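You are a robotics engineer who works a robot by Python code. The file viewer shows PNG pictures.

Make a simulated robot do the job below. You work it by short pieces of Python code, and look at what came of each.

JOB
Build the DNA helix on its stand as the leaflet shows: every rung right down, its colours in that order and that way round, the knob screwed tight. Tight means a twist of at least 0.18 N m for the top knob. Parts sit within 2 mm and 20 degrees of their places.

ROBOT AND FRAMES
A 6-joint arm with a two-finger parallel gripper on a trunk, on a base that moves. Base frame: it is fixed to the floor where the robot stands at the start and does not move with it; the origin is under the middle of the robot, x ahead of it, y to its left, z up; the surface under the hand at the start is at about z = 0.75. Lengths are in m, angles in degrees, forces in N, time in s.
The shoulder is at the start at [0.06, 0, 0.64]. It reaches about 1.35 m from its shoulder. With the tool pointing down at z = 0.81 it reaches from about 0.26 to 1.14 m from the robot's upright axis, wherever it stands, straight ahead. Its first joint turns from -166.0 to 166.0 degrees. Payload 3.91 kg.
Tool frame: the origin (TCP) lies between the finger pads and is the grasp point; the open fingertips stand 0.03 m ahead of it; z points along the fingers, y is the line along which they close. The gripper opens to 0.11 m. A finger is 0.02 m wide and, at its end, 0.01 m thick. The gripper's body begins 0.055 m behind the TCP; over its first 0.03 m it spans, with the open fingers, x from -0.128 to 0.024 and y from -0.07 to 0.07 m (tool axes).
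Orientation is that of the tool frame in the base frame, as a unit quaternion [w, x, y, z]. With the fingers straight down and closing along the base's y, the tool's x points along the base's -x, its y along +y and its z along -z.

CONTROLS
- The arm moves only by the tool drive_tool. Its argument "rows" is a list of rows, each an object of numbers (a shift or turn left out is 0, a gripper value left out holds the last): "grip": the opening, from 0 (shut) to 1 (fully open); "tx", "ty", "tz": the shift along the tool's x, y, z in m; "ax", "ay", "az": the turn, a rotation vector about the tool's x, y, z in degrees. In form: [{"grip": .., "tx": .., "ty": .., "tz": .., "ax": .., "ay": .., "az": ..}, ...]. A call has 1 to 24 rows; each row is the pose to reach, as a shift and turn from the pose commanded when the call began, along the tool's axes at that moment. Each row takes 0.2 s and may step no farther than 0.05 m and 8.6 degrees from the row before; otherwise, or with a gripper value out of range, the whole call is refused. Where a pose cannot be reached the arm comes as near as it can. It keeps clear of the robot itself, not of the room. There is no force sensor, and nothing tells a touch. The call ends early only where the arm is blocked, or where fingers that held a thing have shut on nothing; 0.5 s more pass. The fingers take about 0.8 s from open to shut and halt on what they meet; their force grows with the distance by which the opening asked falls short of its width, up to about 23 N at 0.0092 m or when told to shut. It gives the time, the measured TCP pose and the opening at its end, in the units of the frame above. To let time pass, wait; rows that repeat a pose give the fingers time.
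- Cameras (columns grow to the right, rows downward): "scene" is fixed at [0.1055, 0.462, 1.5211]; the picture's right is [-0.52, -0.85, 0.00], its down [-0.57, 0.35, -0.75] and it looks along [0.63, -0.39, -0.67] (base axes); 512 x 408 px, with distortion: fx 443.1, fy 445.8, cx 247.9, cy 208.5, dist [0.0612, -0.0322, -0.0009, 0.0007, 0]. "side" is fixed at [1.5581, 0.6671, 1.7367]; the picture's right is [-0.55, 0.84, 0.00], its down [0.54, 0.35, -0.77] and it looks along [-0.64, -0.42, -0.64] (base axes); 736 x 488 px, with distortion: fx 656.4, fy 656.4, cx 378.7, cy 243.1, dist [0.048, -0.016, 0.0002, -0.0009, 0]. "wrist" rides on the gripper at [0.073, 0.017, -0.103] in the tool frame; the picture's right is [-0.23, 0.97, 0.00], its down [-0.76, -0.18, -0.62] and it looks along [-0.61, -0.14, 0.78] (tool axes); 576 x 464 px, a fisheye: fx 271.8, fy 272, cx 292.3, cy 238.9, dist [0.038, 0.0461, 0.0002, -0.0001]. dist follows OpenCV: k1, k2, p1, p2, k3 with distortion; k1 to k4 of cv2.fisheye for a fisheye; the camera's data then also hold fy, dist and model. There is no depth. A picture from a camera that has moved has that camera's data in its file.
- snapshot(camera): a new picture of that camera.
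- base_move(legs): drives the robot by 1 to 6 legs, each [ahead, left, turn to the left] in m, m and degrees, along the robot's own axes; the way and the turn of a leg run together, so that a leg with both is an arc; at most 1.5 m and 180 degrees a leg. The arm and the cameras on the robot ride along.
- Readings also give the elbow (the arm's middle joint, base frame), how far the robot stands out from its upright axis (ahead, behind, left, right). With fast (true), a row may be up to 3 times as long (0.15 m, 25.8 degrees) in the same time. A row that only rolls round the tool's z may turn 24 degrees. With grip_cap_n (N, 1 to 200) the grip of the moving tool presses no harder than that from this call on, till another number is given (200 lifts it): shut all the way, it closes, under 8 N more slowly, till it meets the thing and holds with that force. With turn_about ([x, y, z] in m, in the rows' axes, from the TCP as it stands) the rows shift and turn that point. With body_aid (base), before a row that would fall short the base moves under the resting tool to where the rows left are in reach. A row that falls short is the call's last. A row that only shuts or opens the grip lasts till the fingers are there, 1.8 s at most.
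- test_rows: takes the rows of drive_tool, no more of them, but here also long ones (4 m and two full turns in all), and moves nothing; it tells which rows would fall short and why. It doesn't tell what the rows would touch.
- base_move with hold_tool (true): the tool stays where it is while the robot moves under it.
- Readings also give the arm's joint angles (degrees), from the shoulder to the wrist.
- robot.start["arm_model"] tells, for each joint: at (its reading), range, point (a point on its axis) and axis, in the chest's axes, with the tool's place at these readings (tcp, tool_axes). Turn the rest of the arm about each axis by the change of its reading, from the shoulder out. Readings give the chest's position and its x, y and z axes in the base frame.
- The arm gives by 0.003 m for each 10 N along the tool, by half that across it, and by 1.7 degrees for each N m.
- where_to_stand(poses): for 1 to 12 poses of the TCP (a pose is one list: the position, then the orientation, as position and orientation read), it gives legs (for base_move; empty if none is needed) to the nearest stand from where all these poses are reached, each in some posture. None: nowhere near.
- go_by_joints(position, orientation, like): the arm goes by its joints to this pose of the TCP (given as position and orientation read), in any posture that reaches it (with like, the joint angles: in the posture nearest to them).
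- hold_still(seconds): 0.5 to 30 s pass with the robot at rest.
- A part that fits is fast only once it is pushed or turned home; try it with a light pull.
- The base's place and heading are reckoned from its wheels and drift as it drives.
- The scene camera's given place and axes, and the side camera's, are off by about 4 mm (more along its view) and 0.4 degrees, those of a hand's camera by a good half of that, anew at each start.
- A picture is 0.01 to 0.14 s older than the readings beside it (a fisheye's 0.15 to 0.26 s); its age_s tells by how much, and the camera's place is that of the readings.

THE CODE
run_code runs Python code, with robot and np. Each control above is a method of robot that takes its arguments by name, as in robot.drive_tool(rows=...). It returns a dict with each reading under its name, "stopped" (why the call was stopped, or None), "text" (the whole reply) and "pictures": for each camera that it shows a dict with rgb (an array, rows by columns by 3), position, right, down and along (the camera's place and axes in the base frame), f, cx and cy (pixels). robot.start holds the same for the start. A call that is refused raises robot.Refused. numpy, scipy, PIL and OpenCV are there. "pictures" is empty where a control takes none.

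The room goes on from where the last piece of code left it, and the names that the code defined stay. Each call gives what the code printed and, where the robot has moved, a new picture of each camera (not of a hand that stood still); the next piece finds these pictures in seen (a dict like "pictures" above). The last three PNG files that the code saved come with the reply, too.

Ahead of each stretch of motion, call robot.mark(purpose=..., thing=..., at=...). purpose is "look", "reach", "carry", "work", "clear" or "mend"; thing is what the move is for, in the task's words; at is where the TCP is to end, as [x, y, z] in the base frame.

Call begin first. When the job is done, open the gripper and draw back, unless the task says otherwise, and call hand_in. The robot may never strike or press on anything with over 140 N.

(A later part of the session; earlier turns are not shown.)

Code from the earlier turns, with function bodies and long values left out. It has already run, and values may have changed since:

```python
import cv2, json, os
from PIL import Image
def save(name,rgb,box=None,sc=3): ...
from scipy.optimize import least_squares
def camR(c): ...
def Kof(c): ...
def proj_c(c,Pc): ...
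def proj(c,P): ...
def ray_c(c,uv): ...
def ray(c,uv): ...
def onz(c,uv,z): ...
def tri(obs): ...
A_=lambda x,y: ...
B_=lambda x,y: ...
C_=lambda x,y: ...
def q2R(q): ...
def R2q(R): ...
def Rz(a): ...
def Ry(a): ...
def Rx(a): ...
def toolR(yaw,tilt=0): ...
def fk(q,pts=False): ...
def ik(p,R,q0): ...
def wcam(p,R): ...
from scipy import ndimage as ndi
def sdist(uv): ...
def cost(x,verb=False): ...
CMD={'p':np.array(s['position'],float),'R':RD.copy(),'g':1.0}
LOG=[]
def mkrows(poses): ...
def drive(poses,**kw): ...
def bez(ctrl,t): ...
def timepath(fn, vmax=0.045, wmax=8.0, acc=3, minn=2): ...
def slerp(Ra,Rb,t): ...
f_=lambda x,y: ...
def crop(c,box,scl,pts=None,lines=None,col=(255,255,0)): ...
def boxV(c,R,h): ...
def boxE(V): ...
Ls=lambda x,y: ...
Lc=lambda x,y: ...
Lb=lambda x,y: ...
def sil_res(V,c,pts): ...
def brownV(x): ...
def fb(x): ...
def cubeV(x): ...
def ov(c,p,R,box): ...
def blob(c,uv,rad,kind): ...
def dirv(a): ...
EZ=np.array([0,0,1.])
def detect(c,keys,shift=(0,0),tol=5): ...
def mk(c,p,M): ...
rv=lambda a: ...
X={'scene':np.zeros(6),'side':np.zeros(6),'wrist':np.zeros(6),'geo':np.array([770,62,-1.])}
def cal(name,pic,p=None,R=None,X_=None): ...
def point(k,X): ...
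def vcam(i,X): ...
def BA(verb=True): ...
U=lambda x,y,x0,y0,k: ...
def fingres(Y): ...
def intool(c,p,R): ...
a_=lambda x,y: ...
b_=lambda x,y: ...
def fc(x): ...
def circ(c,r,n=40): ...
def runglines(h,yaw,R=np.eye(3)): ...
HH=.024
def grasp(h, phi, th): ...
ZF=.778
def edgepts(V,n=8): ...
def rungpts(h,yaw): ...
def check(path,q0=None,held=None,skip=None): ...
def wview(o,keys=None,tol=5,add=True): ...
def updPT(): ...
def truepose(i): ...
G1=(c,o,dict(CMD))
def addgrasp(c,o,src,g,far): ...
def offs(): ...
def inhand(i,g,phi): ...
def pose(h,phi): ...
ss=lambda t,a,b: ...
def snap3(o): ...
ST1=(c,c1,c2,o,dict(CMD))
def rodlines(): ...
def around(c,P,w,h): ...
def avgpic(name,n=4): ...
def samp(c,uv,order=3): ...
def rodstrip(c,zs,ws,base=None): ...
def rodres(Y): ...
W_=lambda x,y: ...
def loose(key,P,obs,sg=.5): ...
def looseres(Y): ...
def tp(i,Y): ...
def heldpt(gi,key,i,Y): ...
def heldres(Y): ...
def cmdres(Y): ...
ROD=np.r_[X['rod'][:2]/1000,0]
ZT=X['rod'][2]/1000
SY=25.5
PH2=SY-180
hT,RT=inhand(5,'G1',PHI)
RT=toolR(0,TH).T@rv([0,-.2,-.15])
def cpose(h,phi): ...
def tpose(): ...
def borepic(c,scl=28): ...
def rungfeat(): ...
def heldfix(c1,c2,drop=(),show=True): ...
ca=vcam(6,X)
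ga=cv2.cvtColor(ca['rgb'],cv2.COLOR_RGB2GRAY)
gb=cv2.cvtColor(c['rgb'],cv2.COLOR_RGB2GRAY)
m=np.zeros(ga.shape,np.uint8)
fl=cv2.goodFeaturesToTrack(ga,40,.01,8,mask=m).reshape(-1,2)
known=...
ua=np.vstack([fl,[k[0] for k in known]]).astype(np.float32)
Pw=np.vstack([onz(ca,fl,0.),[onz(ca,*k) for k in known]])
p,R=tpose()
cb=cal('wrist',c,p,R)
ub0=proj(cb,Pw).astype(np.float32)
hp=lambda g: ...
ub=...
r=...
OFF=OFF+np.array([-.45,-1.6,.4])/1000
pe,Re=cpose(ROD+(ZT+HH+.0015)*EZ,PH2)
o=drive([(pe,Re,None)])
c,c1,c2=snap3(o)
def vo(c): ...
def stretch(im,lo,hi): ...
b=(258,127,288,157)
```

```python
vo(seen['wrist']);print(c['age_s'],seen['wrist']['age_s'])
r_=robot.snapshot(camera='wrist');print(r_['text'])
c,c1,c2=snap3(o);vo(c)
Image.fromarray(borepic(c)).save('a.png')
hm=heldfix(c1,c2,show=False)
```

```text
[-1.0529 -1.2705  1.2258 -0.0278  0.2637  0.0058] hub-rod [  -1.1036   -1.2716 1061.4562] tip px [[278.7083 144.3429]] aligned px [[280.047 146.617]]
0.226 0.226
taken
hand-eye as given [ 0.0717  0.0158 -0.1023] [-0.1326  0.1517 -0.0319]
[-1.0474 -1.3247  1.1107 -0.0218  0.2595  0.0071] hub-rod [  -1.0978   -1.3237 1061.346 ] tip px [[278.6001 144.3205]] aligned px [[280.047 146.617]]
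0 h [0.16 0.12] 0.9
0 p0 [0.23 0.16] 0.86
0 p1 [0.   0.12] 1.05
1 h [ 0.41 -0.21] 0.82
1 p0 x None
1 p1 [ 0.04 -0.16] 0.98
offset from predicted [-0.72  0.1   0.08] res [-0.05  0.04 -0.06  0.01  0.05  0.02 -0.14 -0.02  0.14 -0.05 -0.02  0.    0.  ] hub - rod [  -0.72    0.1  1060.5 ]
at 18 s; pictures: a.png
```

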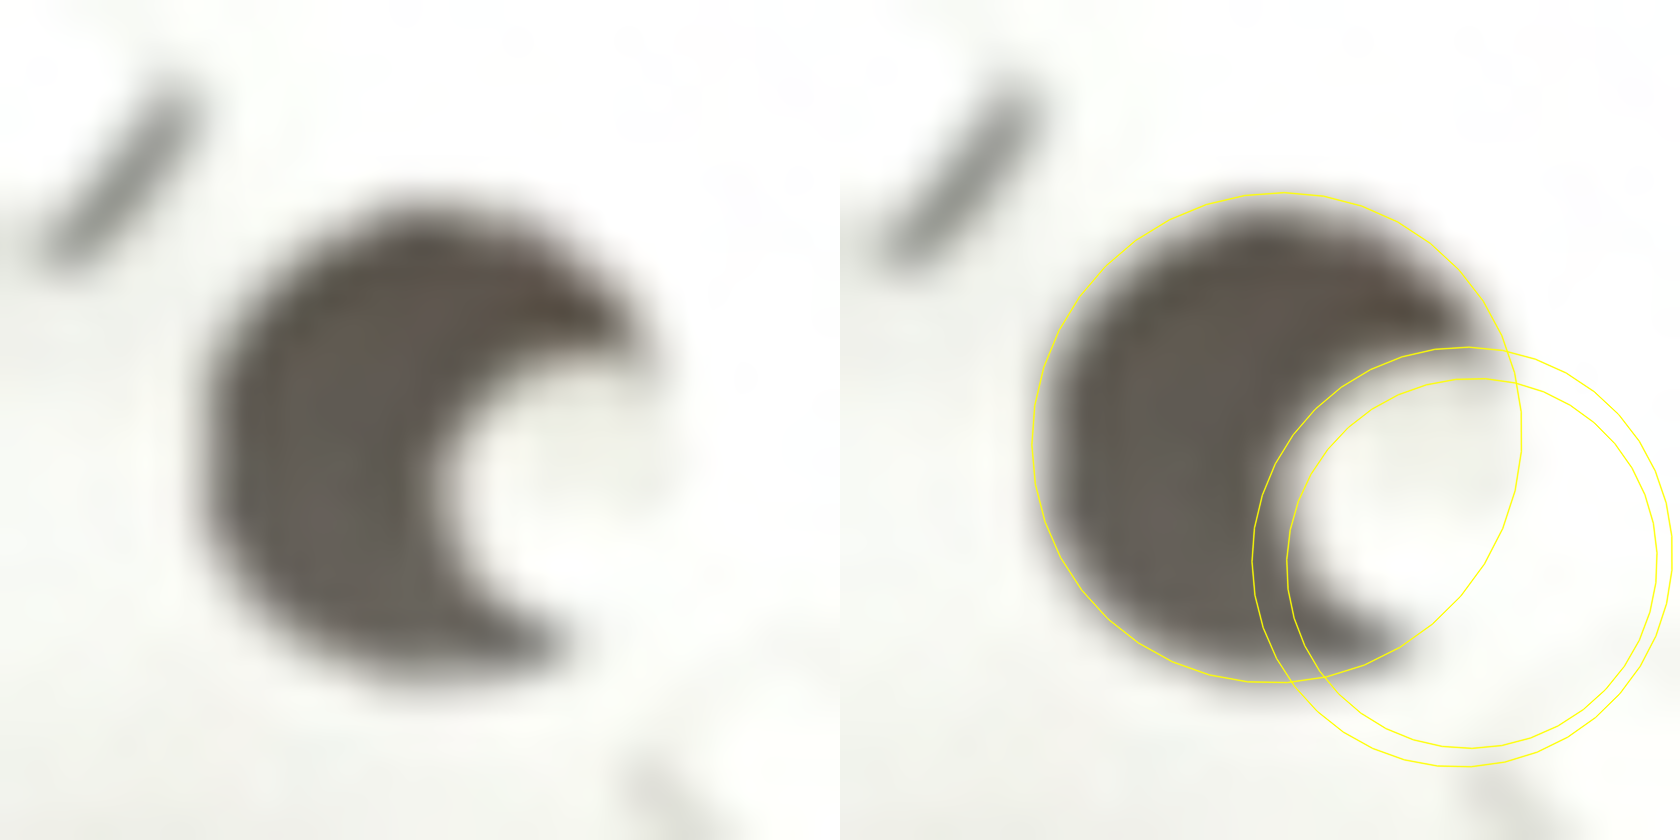

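```python
o=robot.hold_still(seconds=.5);print(o['position'],o['joint angles'])
c,c1,c2=snap3(o);vo(c)
Image.fromarray(borepic(c)).save('a.png')
hm=heldfix(c1,c2,show=False);ST1b=(c,c1,c2,o,dict(CMD))
```

```text
[0.7454, 0.1848, 1.0716] [-13.7, 2.3, 0.0, 89.5, 5.7, 63.0, 166.4]
hand-eye as given [ 0.0716  0.0159 -0.1023] [-0.1262  0.182  -0.0319]
[-0.572   0.1337 -0.6766  0.0898 -0.342   0.0065] hub-rod [  -0.5122    0.1545 1060.0155] tip px [[280.407 146.042]] aligned px [[280.047 146.617]]
0 h [-0.05  0.28] 0.86
0 p0 [-0.03  0.3 ] 0.85
0 p1 [-0.36  0.13] 1.04
1 h [ 0.54 -0.22] 0.82
1 p0 x None
1 p1 [ 0.23 -0.36] 0.99
offset from predicted [-0.82  0.5   0.15] res [-0.02 -0.07 -0.   -0.05  0.15  0.04 -0.04  0.01  0.17  0.08 -0.02  0.01  0.  ] hub - rod [  -0.82    0.5  1060.57]
at 19 s; pictures: scene, wrist, side, a.png
```

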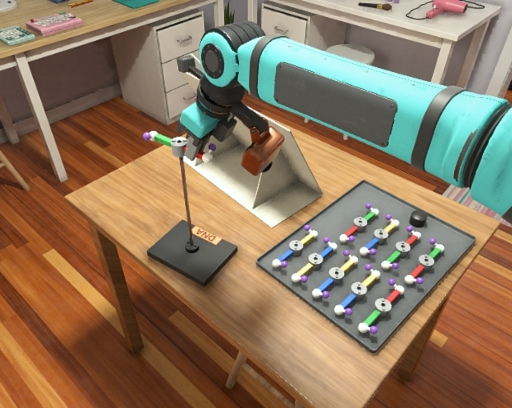

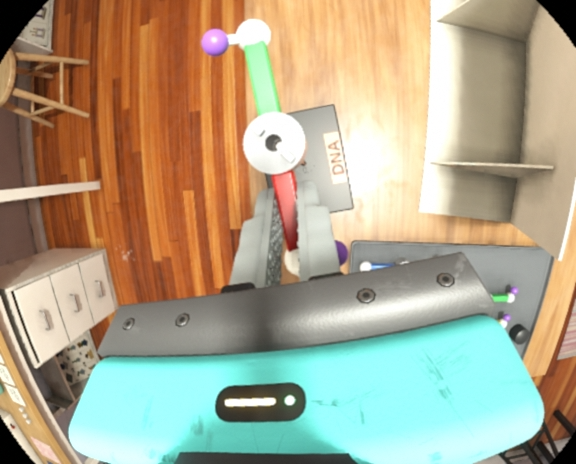

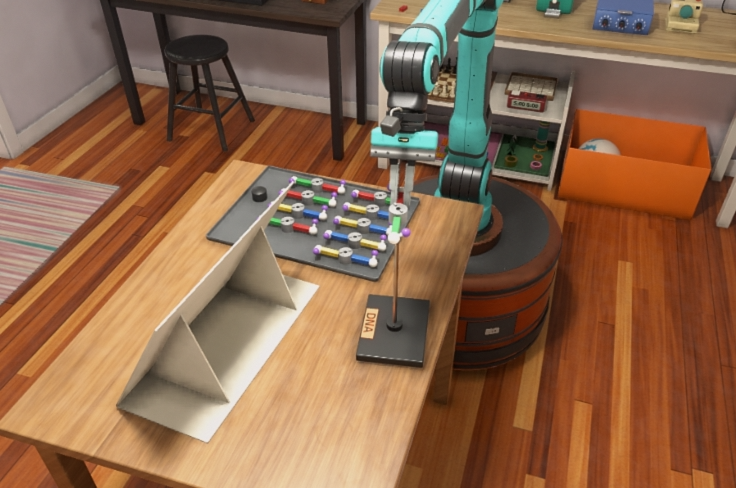

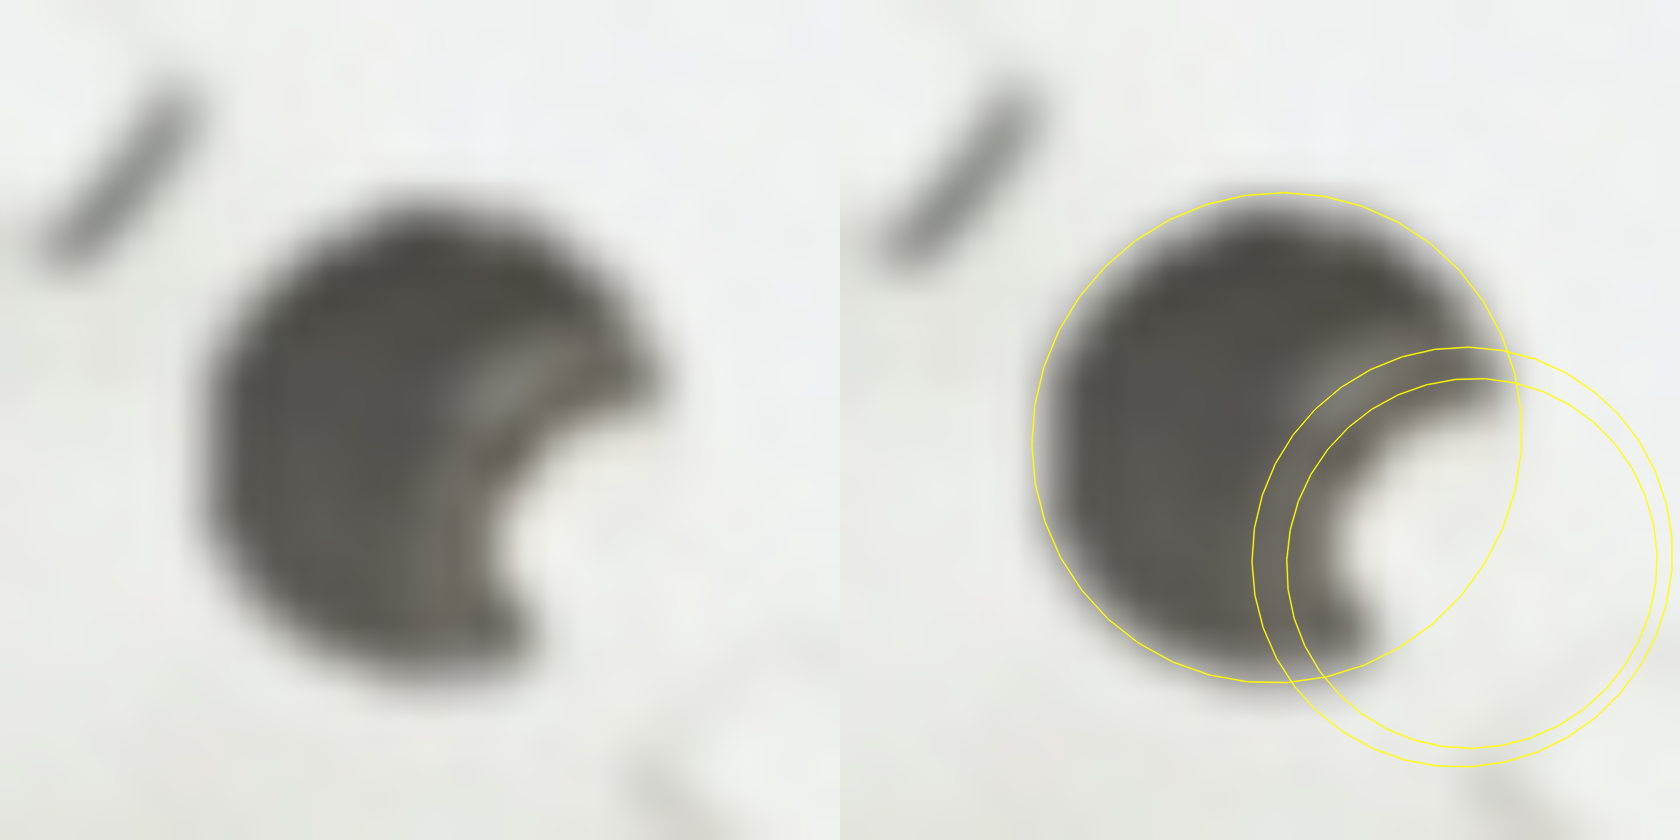

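```python
OFF=np.array([-.5,-1.15,1.2])/1000;ROFF=rv([.06,.05,-.06]);FB=np.array([-.3,.35,.3])/1000
def moveline(z,prof=None,vmax=.03,phi=None):
    pe,Re=cpose(ROD+z*EZ,PH2 if phi is None else phi);pa,Ra=CMD['p'].copy(),CMD['R'].copy()
    return timepath(lambda t:(np.r_[pe[:2],pa[2]+(pe[2]-pa[2])*t],Re,None),vmax=vmax)
o=drive(moveline(ZT-.012,vmax=.009))
c,c1,c2=snap3(o);vo(c)
print(blob(c,(214.5,42),12,'p'))
hm=heldfix(c1,c2,drop=[(0,'h'),(1,'h')])
```

```text
t 20.4 pos [0.7469, 0.1869, 1.0348] err mm [1.4 1.  2.6] deg [-0.25  0.04  0.05] w 0.0109 q [-13.8, 2.5, 0.0, 93.1, 5.4, 59.6, 166.2]
hand-eye as given [ 0.0716  0.0175 -0.1014] [-0.2719  0.2225 -0.1433]
[ 0.1164  0.1994  2.0368 -0.3694 -0.0251 -0.0274] hub-rod [   0.1302    0.1122 1024.8539] tip px [[269.8595 140.2241]] aligned px [[268.8277 139.4212]]
(array([219.1123,  47.2437]), np.float64(12.315906104046354))
0 p0 [-0.47  0.18] 0.84
0 p1 x (array([0.2839, 2.7547]), np.float64(0.9821237964542369))
1 p0 x None
1 p1 x (array([-0.0779,  4.106 ]), np.float64(0.9300399793667471))
offset from predicted [ 0.24  0.89 -0.23] res [ 0.   -0.    0.01  0.03 -0.01] hub - rod [   0.24    0.89 1022.69]
at 20 s; pictures: scene, wrist, side, c.png
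```

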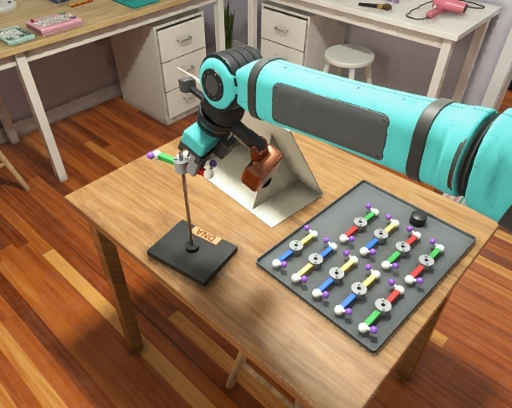

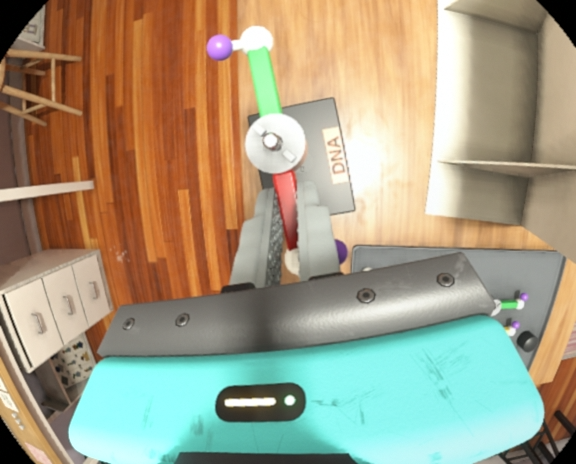

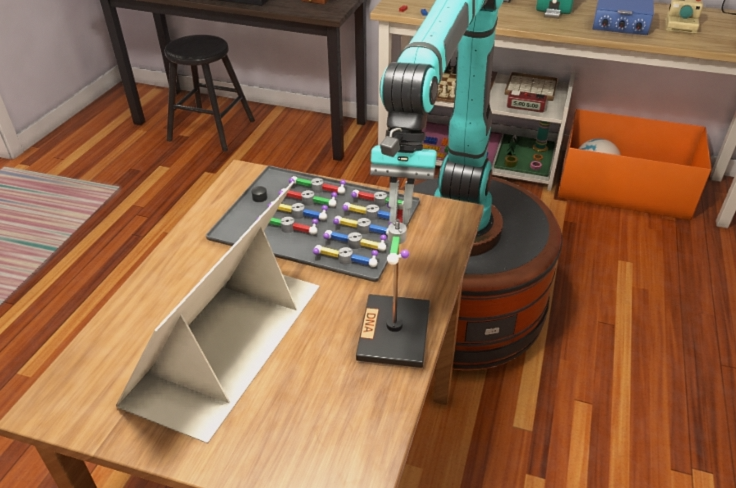

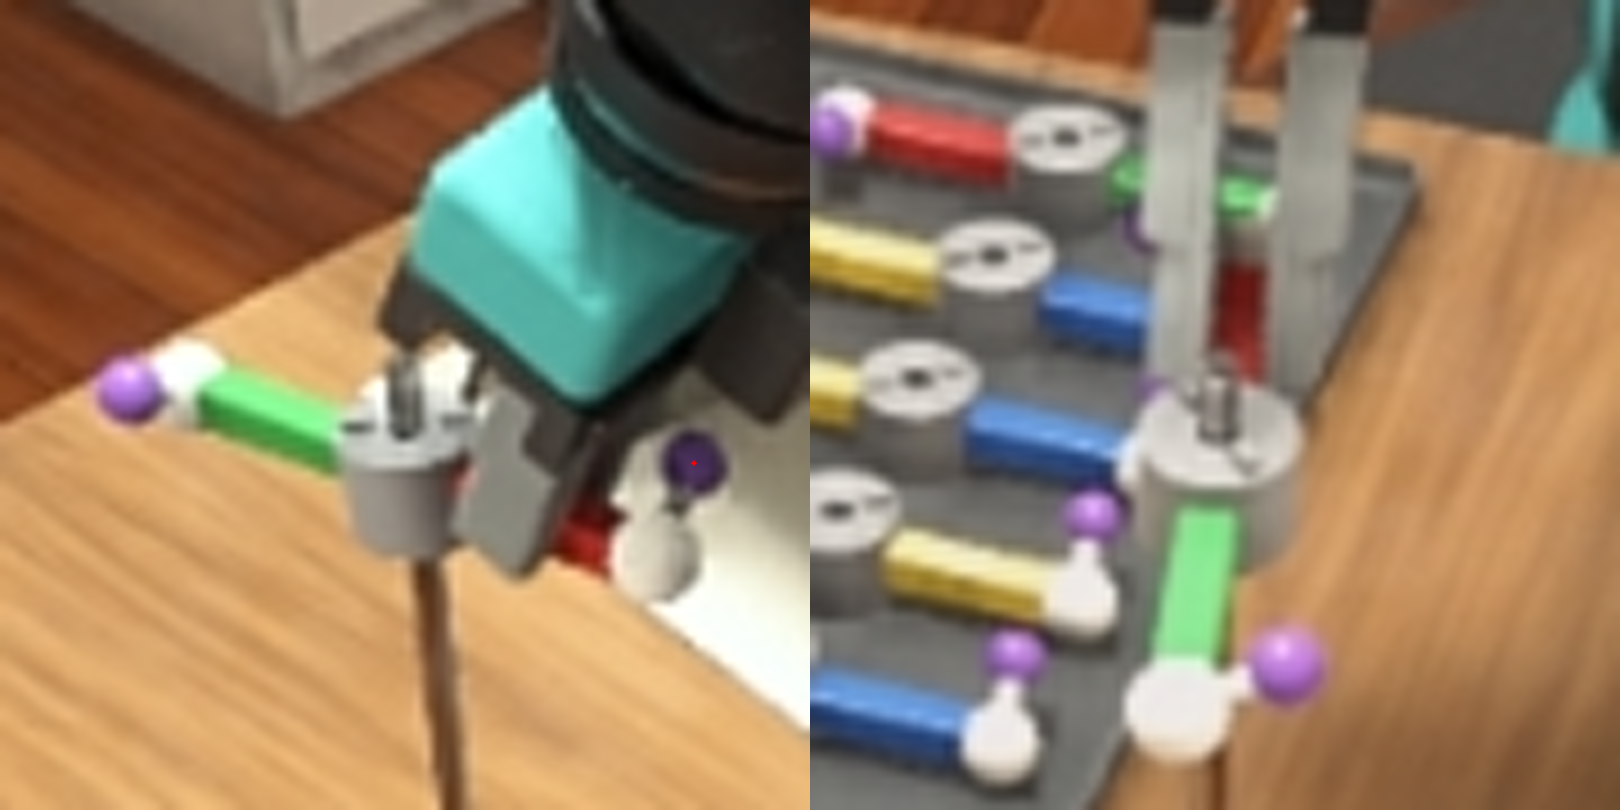

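```python
ST1c=(c,c1,c2,o,dict(CMD))
Image.fromarray(np.hstack([crop(k,(195,10,360,290),4.5) for k in (ST1b[0],c)])).save('a.png')
p,R=tpose();hh=p+R@hT
pb=ST1b[4]['p']+OFF;hb=pb+R@hT
def fingl(p,R,w=.0055): return [p+e@R.T for sg in(-1,1) for e in boxE(boxV(np.array([0,sg*(w+.005),0.015]),np.eye(3),np.array([.0096,.005,.015])))]
def balls(h,phi): return np.array([h+Rz(phi)@f for f in list(rungfeat().values())+[np.array([.066,0,-.011]),np.array([-.066,0,-.011])]])
for nm,j in (('b.png',1),('c.png',2)):
    Image.fromarray(np.vstack([crop(S[j],around(S[j],h_-.012*EZ,96,56),14,pts=proj(S[j],balls(h_,PH2)),lines=[circ(ROD+ZT*EZ,.003)]+runglines(h_,PH2)[:3]+fingl(p_,R)) for S,h_,p_ in((ST1b,hb,pb),(ST1c,hh,p))])).save(nm)
```

```text
at 20 s; pictures: a.png, b.png, c.png
```

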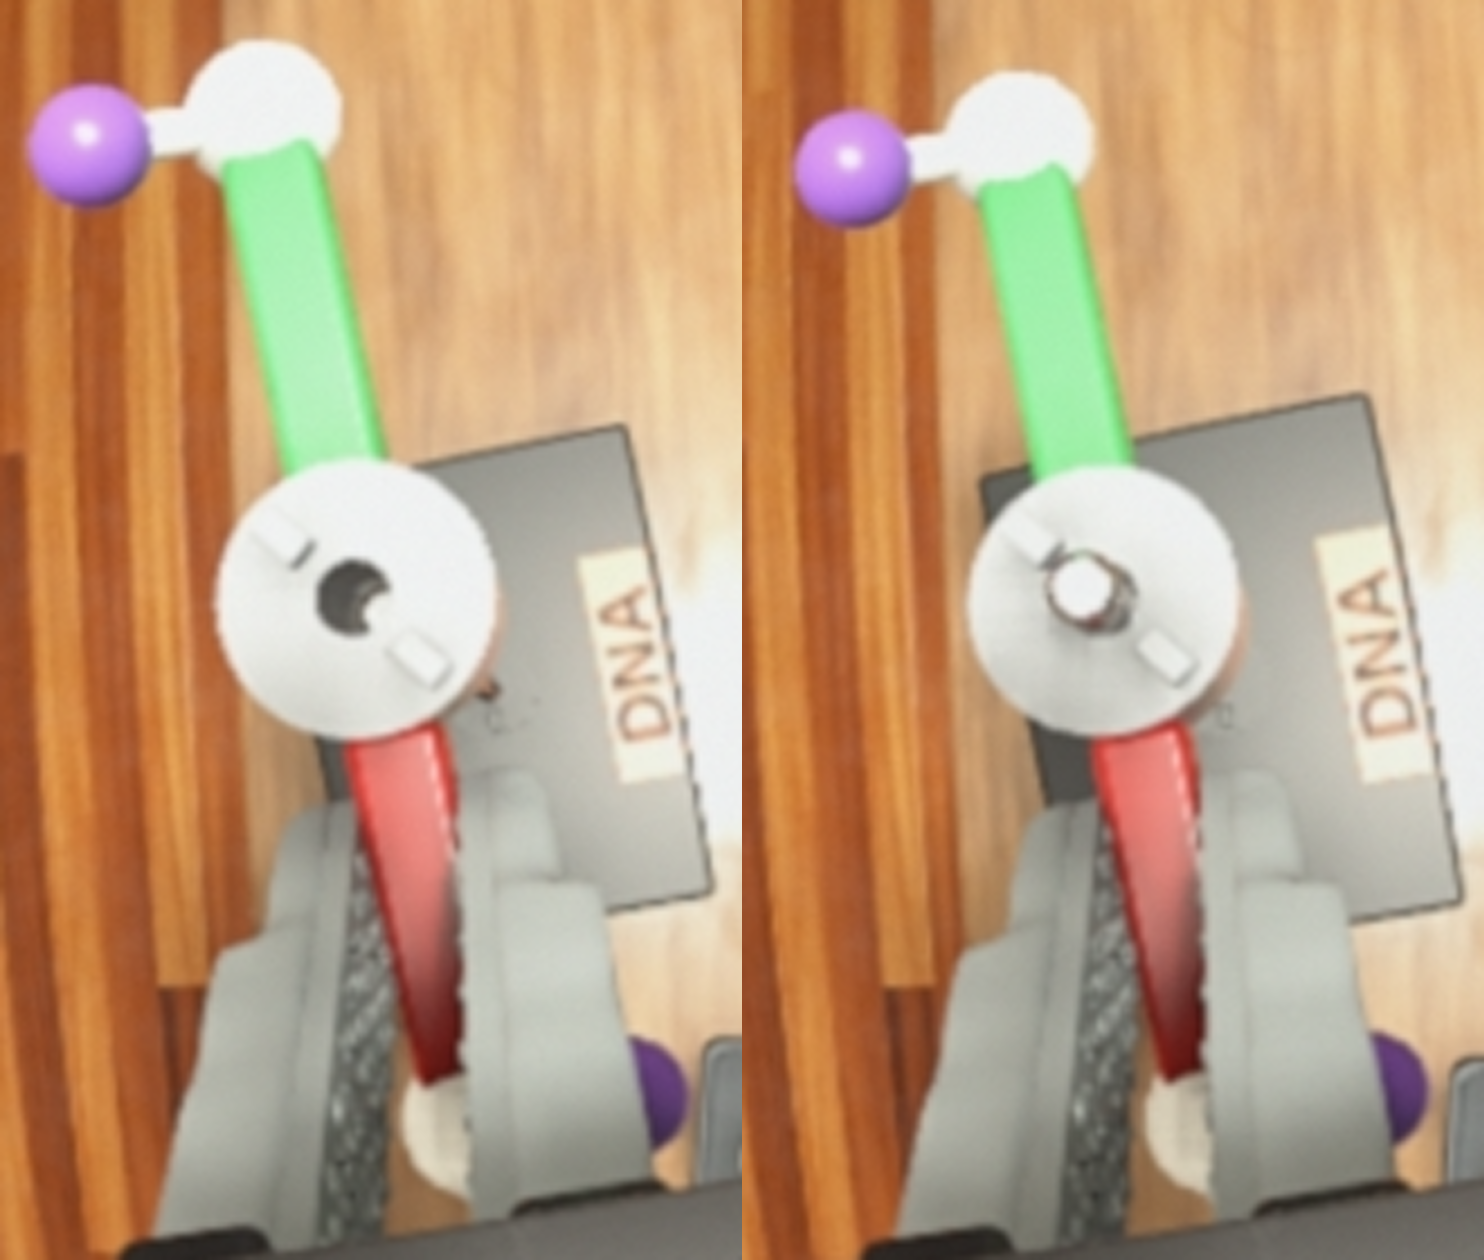

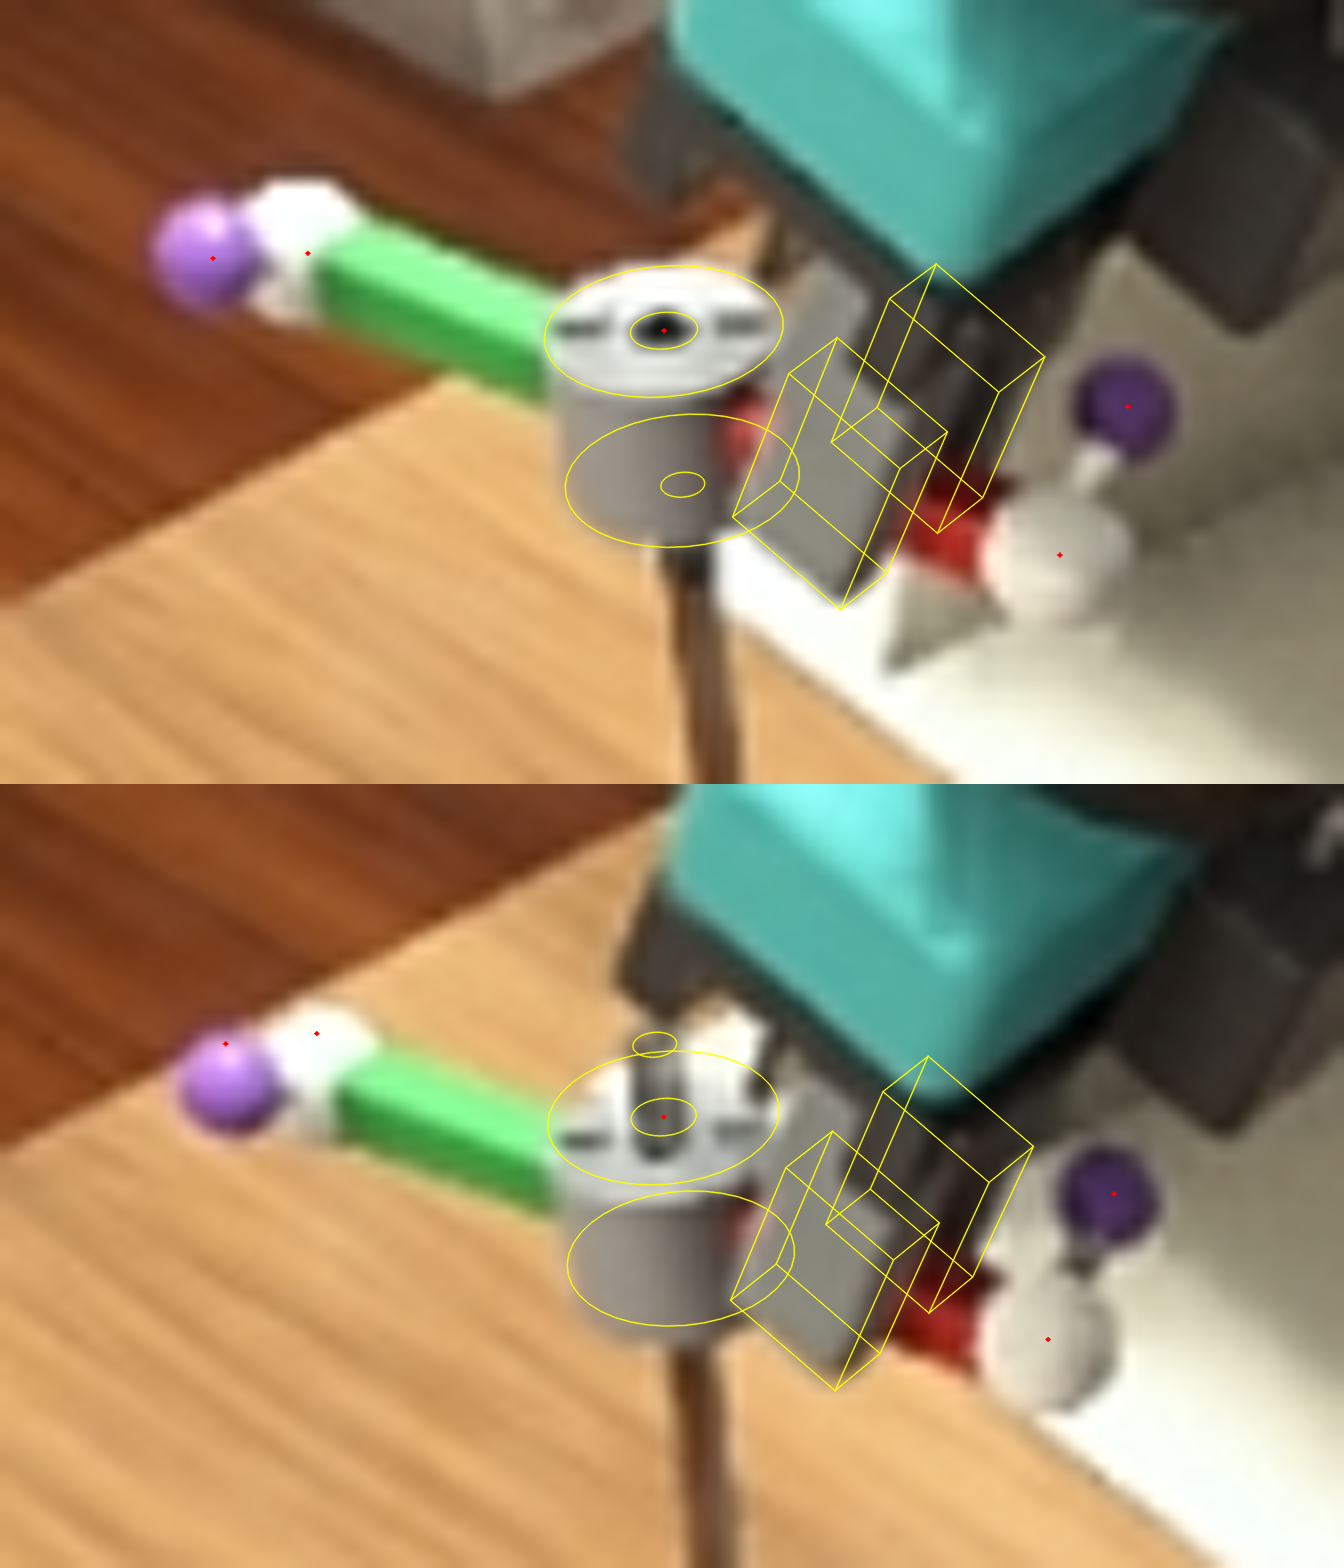

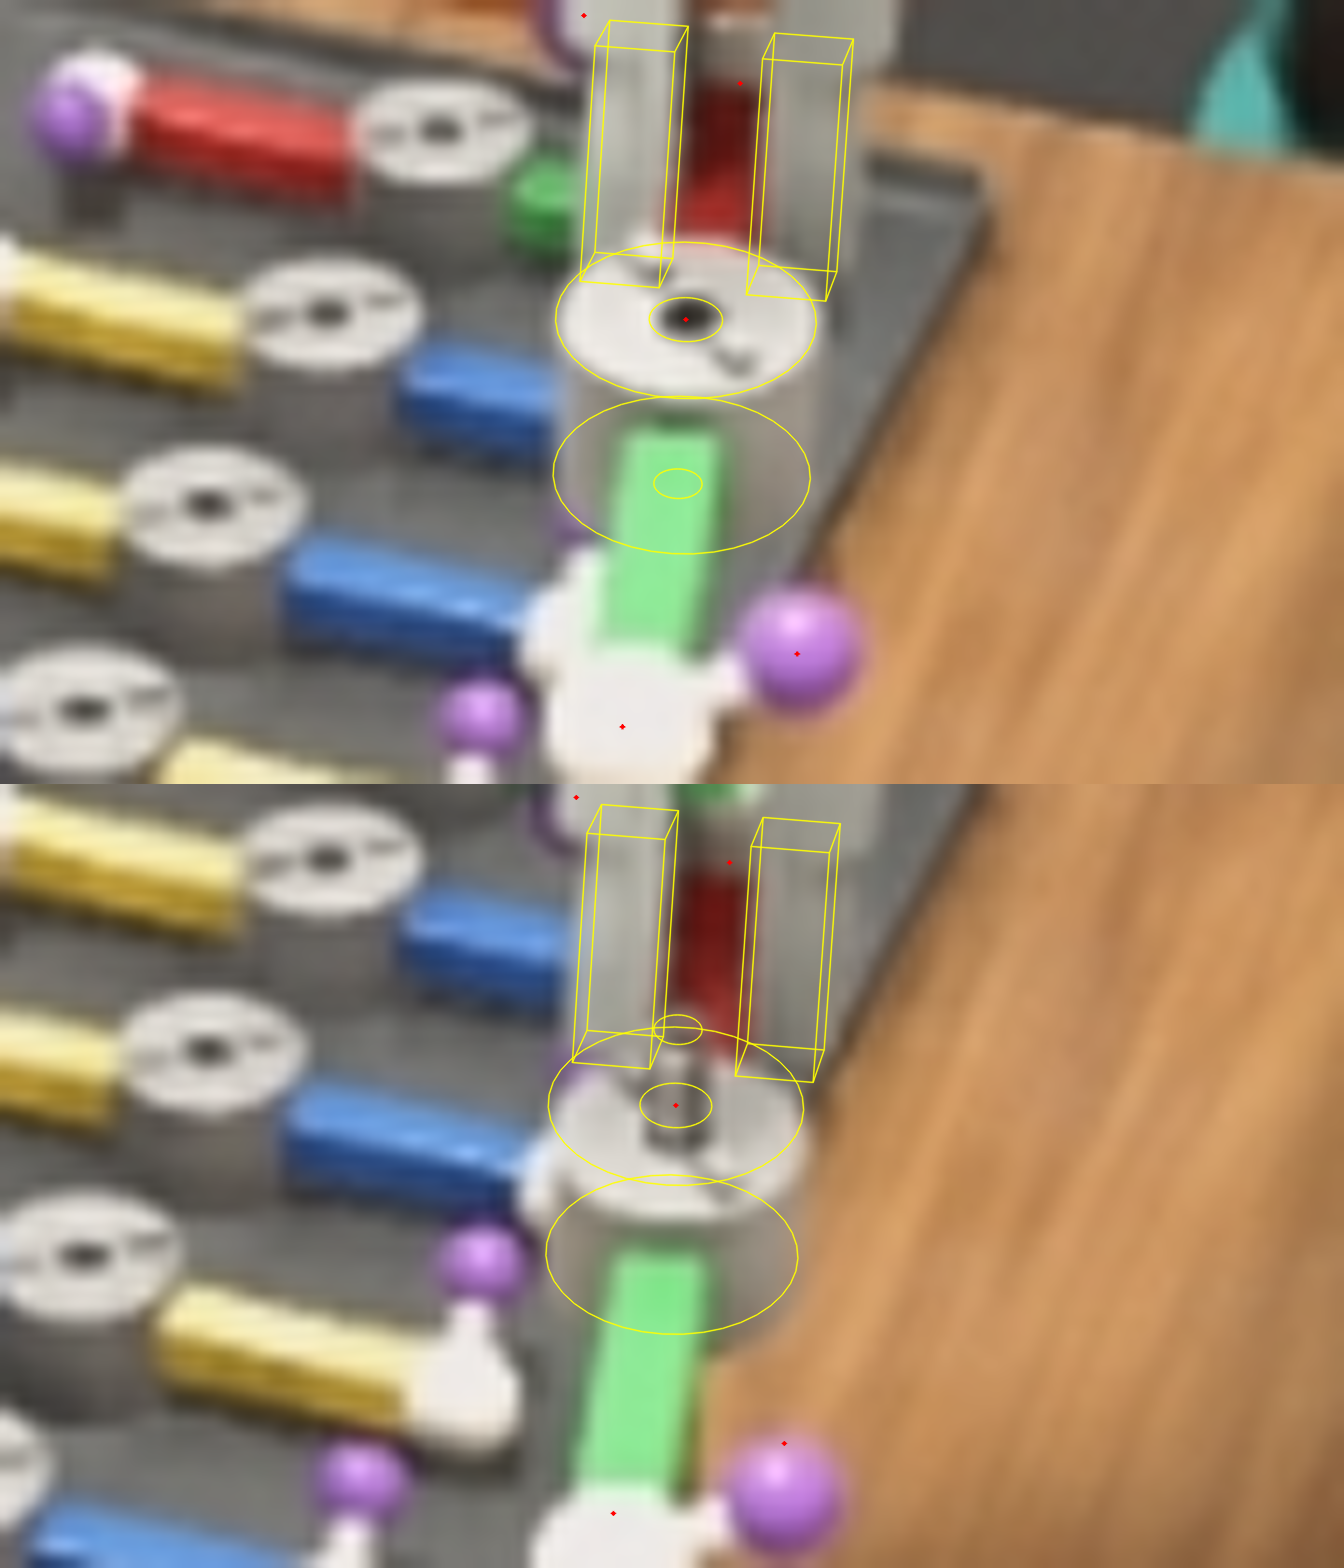

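```python
def sph(c,P,r,angs):
    d=P-c['position'];L=np.linalg.norm(d);d/=L;e1=c['right']-d*(c['right']@d);e1/=np.linalg.norm(e1);e2=np.cross(d,e1)
    a=np.radians(angs)[:,None];return P+r/np.sqrt(1-(r/L)**2)*(np.cos(a)*e1+np.sin(a)*e2)
def edges(c,uv,cen,w=3):
    n=uv-cen;n/=np.linalg.norm(n,axis=1)[:,None];t=np.arange(-w,w+.01,.1)
    I=samp(c,uv[:,None]+t[None,:,None]*n[:,None]);g=np.linalg.norm(np.gradient(I,axis=1),axis=2)
    g=np.clip(g-.6*g.max(1)[:,None],0,None)*(np.abs(t[None]-t[g.argmax(1)][:,None])<1.5)
    return uv+n*((g*t).sum(1)/g.sum(1))[:,None],n
RG=dict(rp=.0070,rw=.0098,rh=.016,wz=-.012,wr=.066)
def outlines(c,h,R,G):
    f=rungfeat();L=[]
    P=h+R@f['p1'];L.append((sph(c,P,G['rp'],np.arange(30,320,10)),P))
    P=h+R@np.array([-G['wr'],0,G['wz']]);L.append((sph(c,P,G['rw'],np.arange(200,380,8)),P))
    L.append((h+np.array([G['rh']*dirv(a) for a in np.arange(0,360,6)])@R.T,h))
    P=h+R@f['p0'];L.append((sph(c,P,G['rp'],np.arange(-60,50,10)),P))
    return L
def fitheld(pic,x0=np.zeros(6),geo=False):
    c=cal('wrist',pic,np.zeros(3),np.eye(3));x=np.r_[x0,np.zeros(5)]
    def mod(x): return outlines(c,hT+RT@x[:3]/1000,RT@rv(x[3:6]),{k:v+d/1000 for (k,v),d in zip(RG.items(),x[6:])})
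    for w in (6,3,2,2):
        E=[edges(c,proj(c,a),proj(c,b),w) for a,b in mod(x)];e=np.vstack([a for a,b in E]);n=np.vstack([b for a,b in E])
        pr=np.r_[[3]*6,[.3]*5] if geo else np.r_[.05,.3,.05,.3,.05,.05,[100]*5]
        r=least_squares(lambda x:np.r_[((np.vstack([proj(c,a) for a,b in mod(x)])-e)*n).sum(1),x*pr],x,loss='soft_l1',f_scale=.3);x=r.x
    print('in hand: shift mm (out,side,up)',x[:3].round(2),'turn (roll,pitch + = far end up,yaw)',x[3:6].round(2),'med',np.median(np.abs(r.fun)).round(2),x[6:].round(2) if geo else '')
    return x
x=fitheld(ST1b[0],geo=True);RG={k:v+d/1000 for (k,v),d in zip(RG.items(),x[6:])}
for S in (G1,ST1,ST1b):fitheld(S[0])
x=fitheld(ST1c[0],np.array([0,0,-3,0,-3,0.]))
```

```text
in hand: shift mm (out,side,up) [ 0.13 -0.06 -0.14] turn (roll,pitch + = far end up,yaw) [-0.02  0.05 -0.32] med 0.14 [ 0.24 -0.21  0.12  4.3  -2.02]
in hand: shift mm (out,side,up) [0.14 0.1  0.17] turn (roll,pitch + = far end up,yaw) [-0.24 -0.16 -0.16] med 0.13 
in hand: shift mm (out,side,up) [ 0.13 -0.06 -0.18] turn (roll,pitch + = far end up,yaw) [ 0.23  0.14 -0.32] med 0.11 
in hand: shift mm (out,side,up) [ 0.13 -0.07 -0.34] turn (roll,pitch + = far end up,yaw) [-0.23  0.18 -0.34] med 0.12 
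in hand: shift mm (out,side,up) [-0.23 -0.08 -4.67] turn (roll,pitch + = far end up,yaw) [-0.01 -2.78 -0.33] med 0.11
at 20 s; pictures: none, as the robot has not moved
```

```python
o=drive(moveline(ZT-.085,vmax=.02))
c,c1,c2=snap3(o);ST1d=(c,c1,c2,o,dict(CMD))
x=fitheld(c,x[:6])
def sidepics(c1,c2,name='b.png',w=100,h=120,scl=8,dz=.03):
    p,R=tpose();hh=p+R@hT
    Image.fromarray(np.hstack([crop(k,around(k,hh+dz*EZ,w,h),scl,pts=proj(k,balls(hh,PH2)),lines=[circ(ROD+ZT*EZ,.003),circ(ROD+ZF*EZ,.016)]) for k in(c1,c2)])).save(name)
sidepics(c1,c2)
```

```text
t 22.0 pos [0.7459, 0.1857, 0.9617] err mm [ 0.4 -0.2  2.5] deg [-0.28  0.04  0.16] w 0.0109 q [-13.8, 3.1, 0.0, 100.1, 6.0, 52.1, 165.2]
hand-eye as given [ 0.0733  0.0168 -0.1025] [-0.2896  0.1792  0.0131]
in hand: shift mm (out,side,up) [-0.4  -0.03 -5.58] turn (roll,pitch + = far end up,yaw) [ 0.21 -2.34 -0.35] med 0.11
at 22 s; pictures: scene, wrist, side, b.png
```

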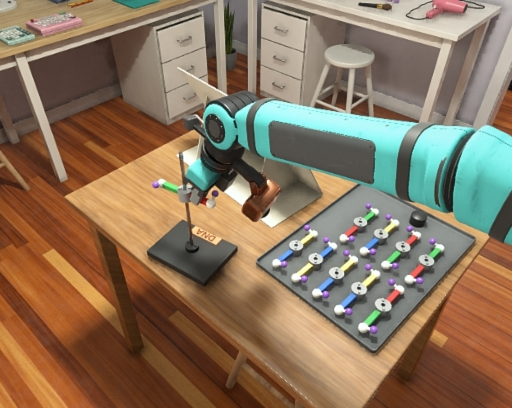

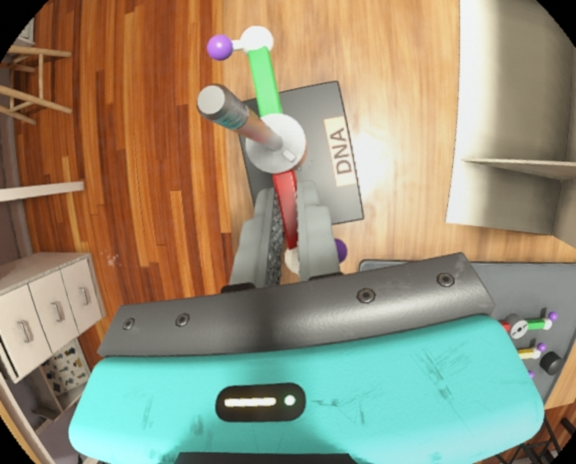

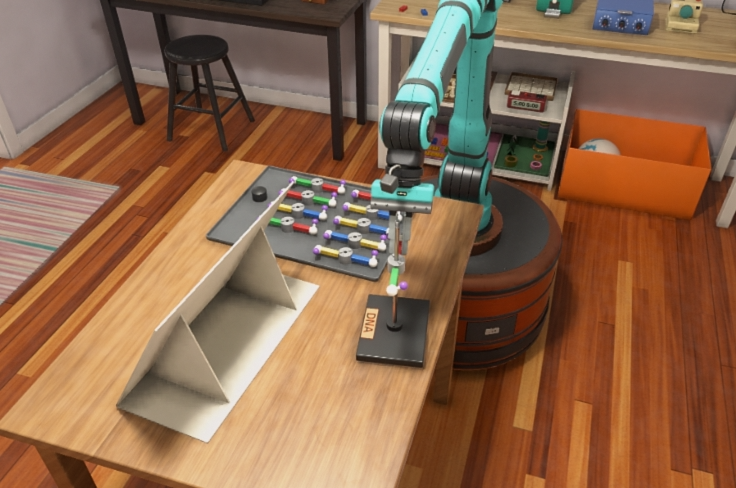

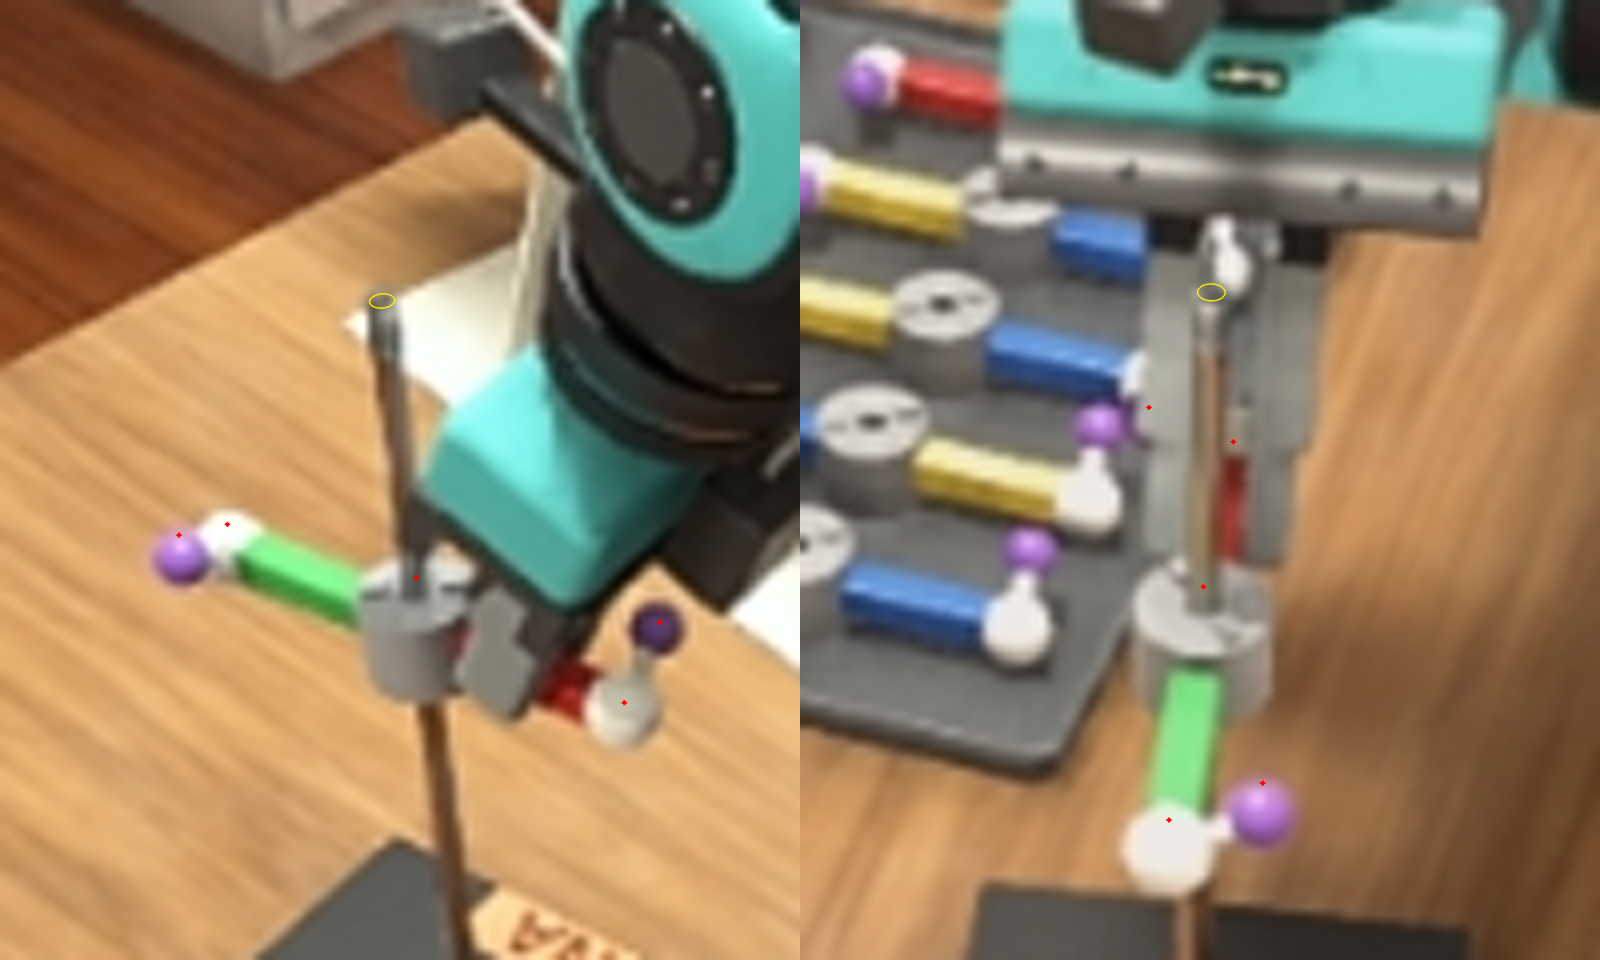

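```python
PH2=SY-180+.2
o=drive(moveline(ZF+HH+.0055+.007,vmax=.03))
c,c1,c2=snap3(o);ST1e=(c,c1,c2,o,dict(CMD))
sidepics(c1,c2,dz=0,w=80,h=80,scl=10)
Image.fromarray(crop(c,(180,10,400,290),4)).save('a.png')
```

```text
t 23.8 pos [0.7452, 0.1844, 0.8268] err mm [-0.4 -1.4  3. ] deg [-0.28  0.04 -0.04] w 0.0109 q [-13.8, 6.6, 0.0, 110.7, 7.7, 38.1, 162.9]
hand-eye as given [ 0.0729  0.0161 -0.1012] [-0.2686  0.1978  0.0312]
at 24 s; pictures: scene, wrist, side, b.png, a.png
```

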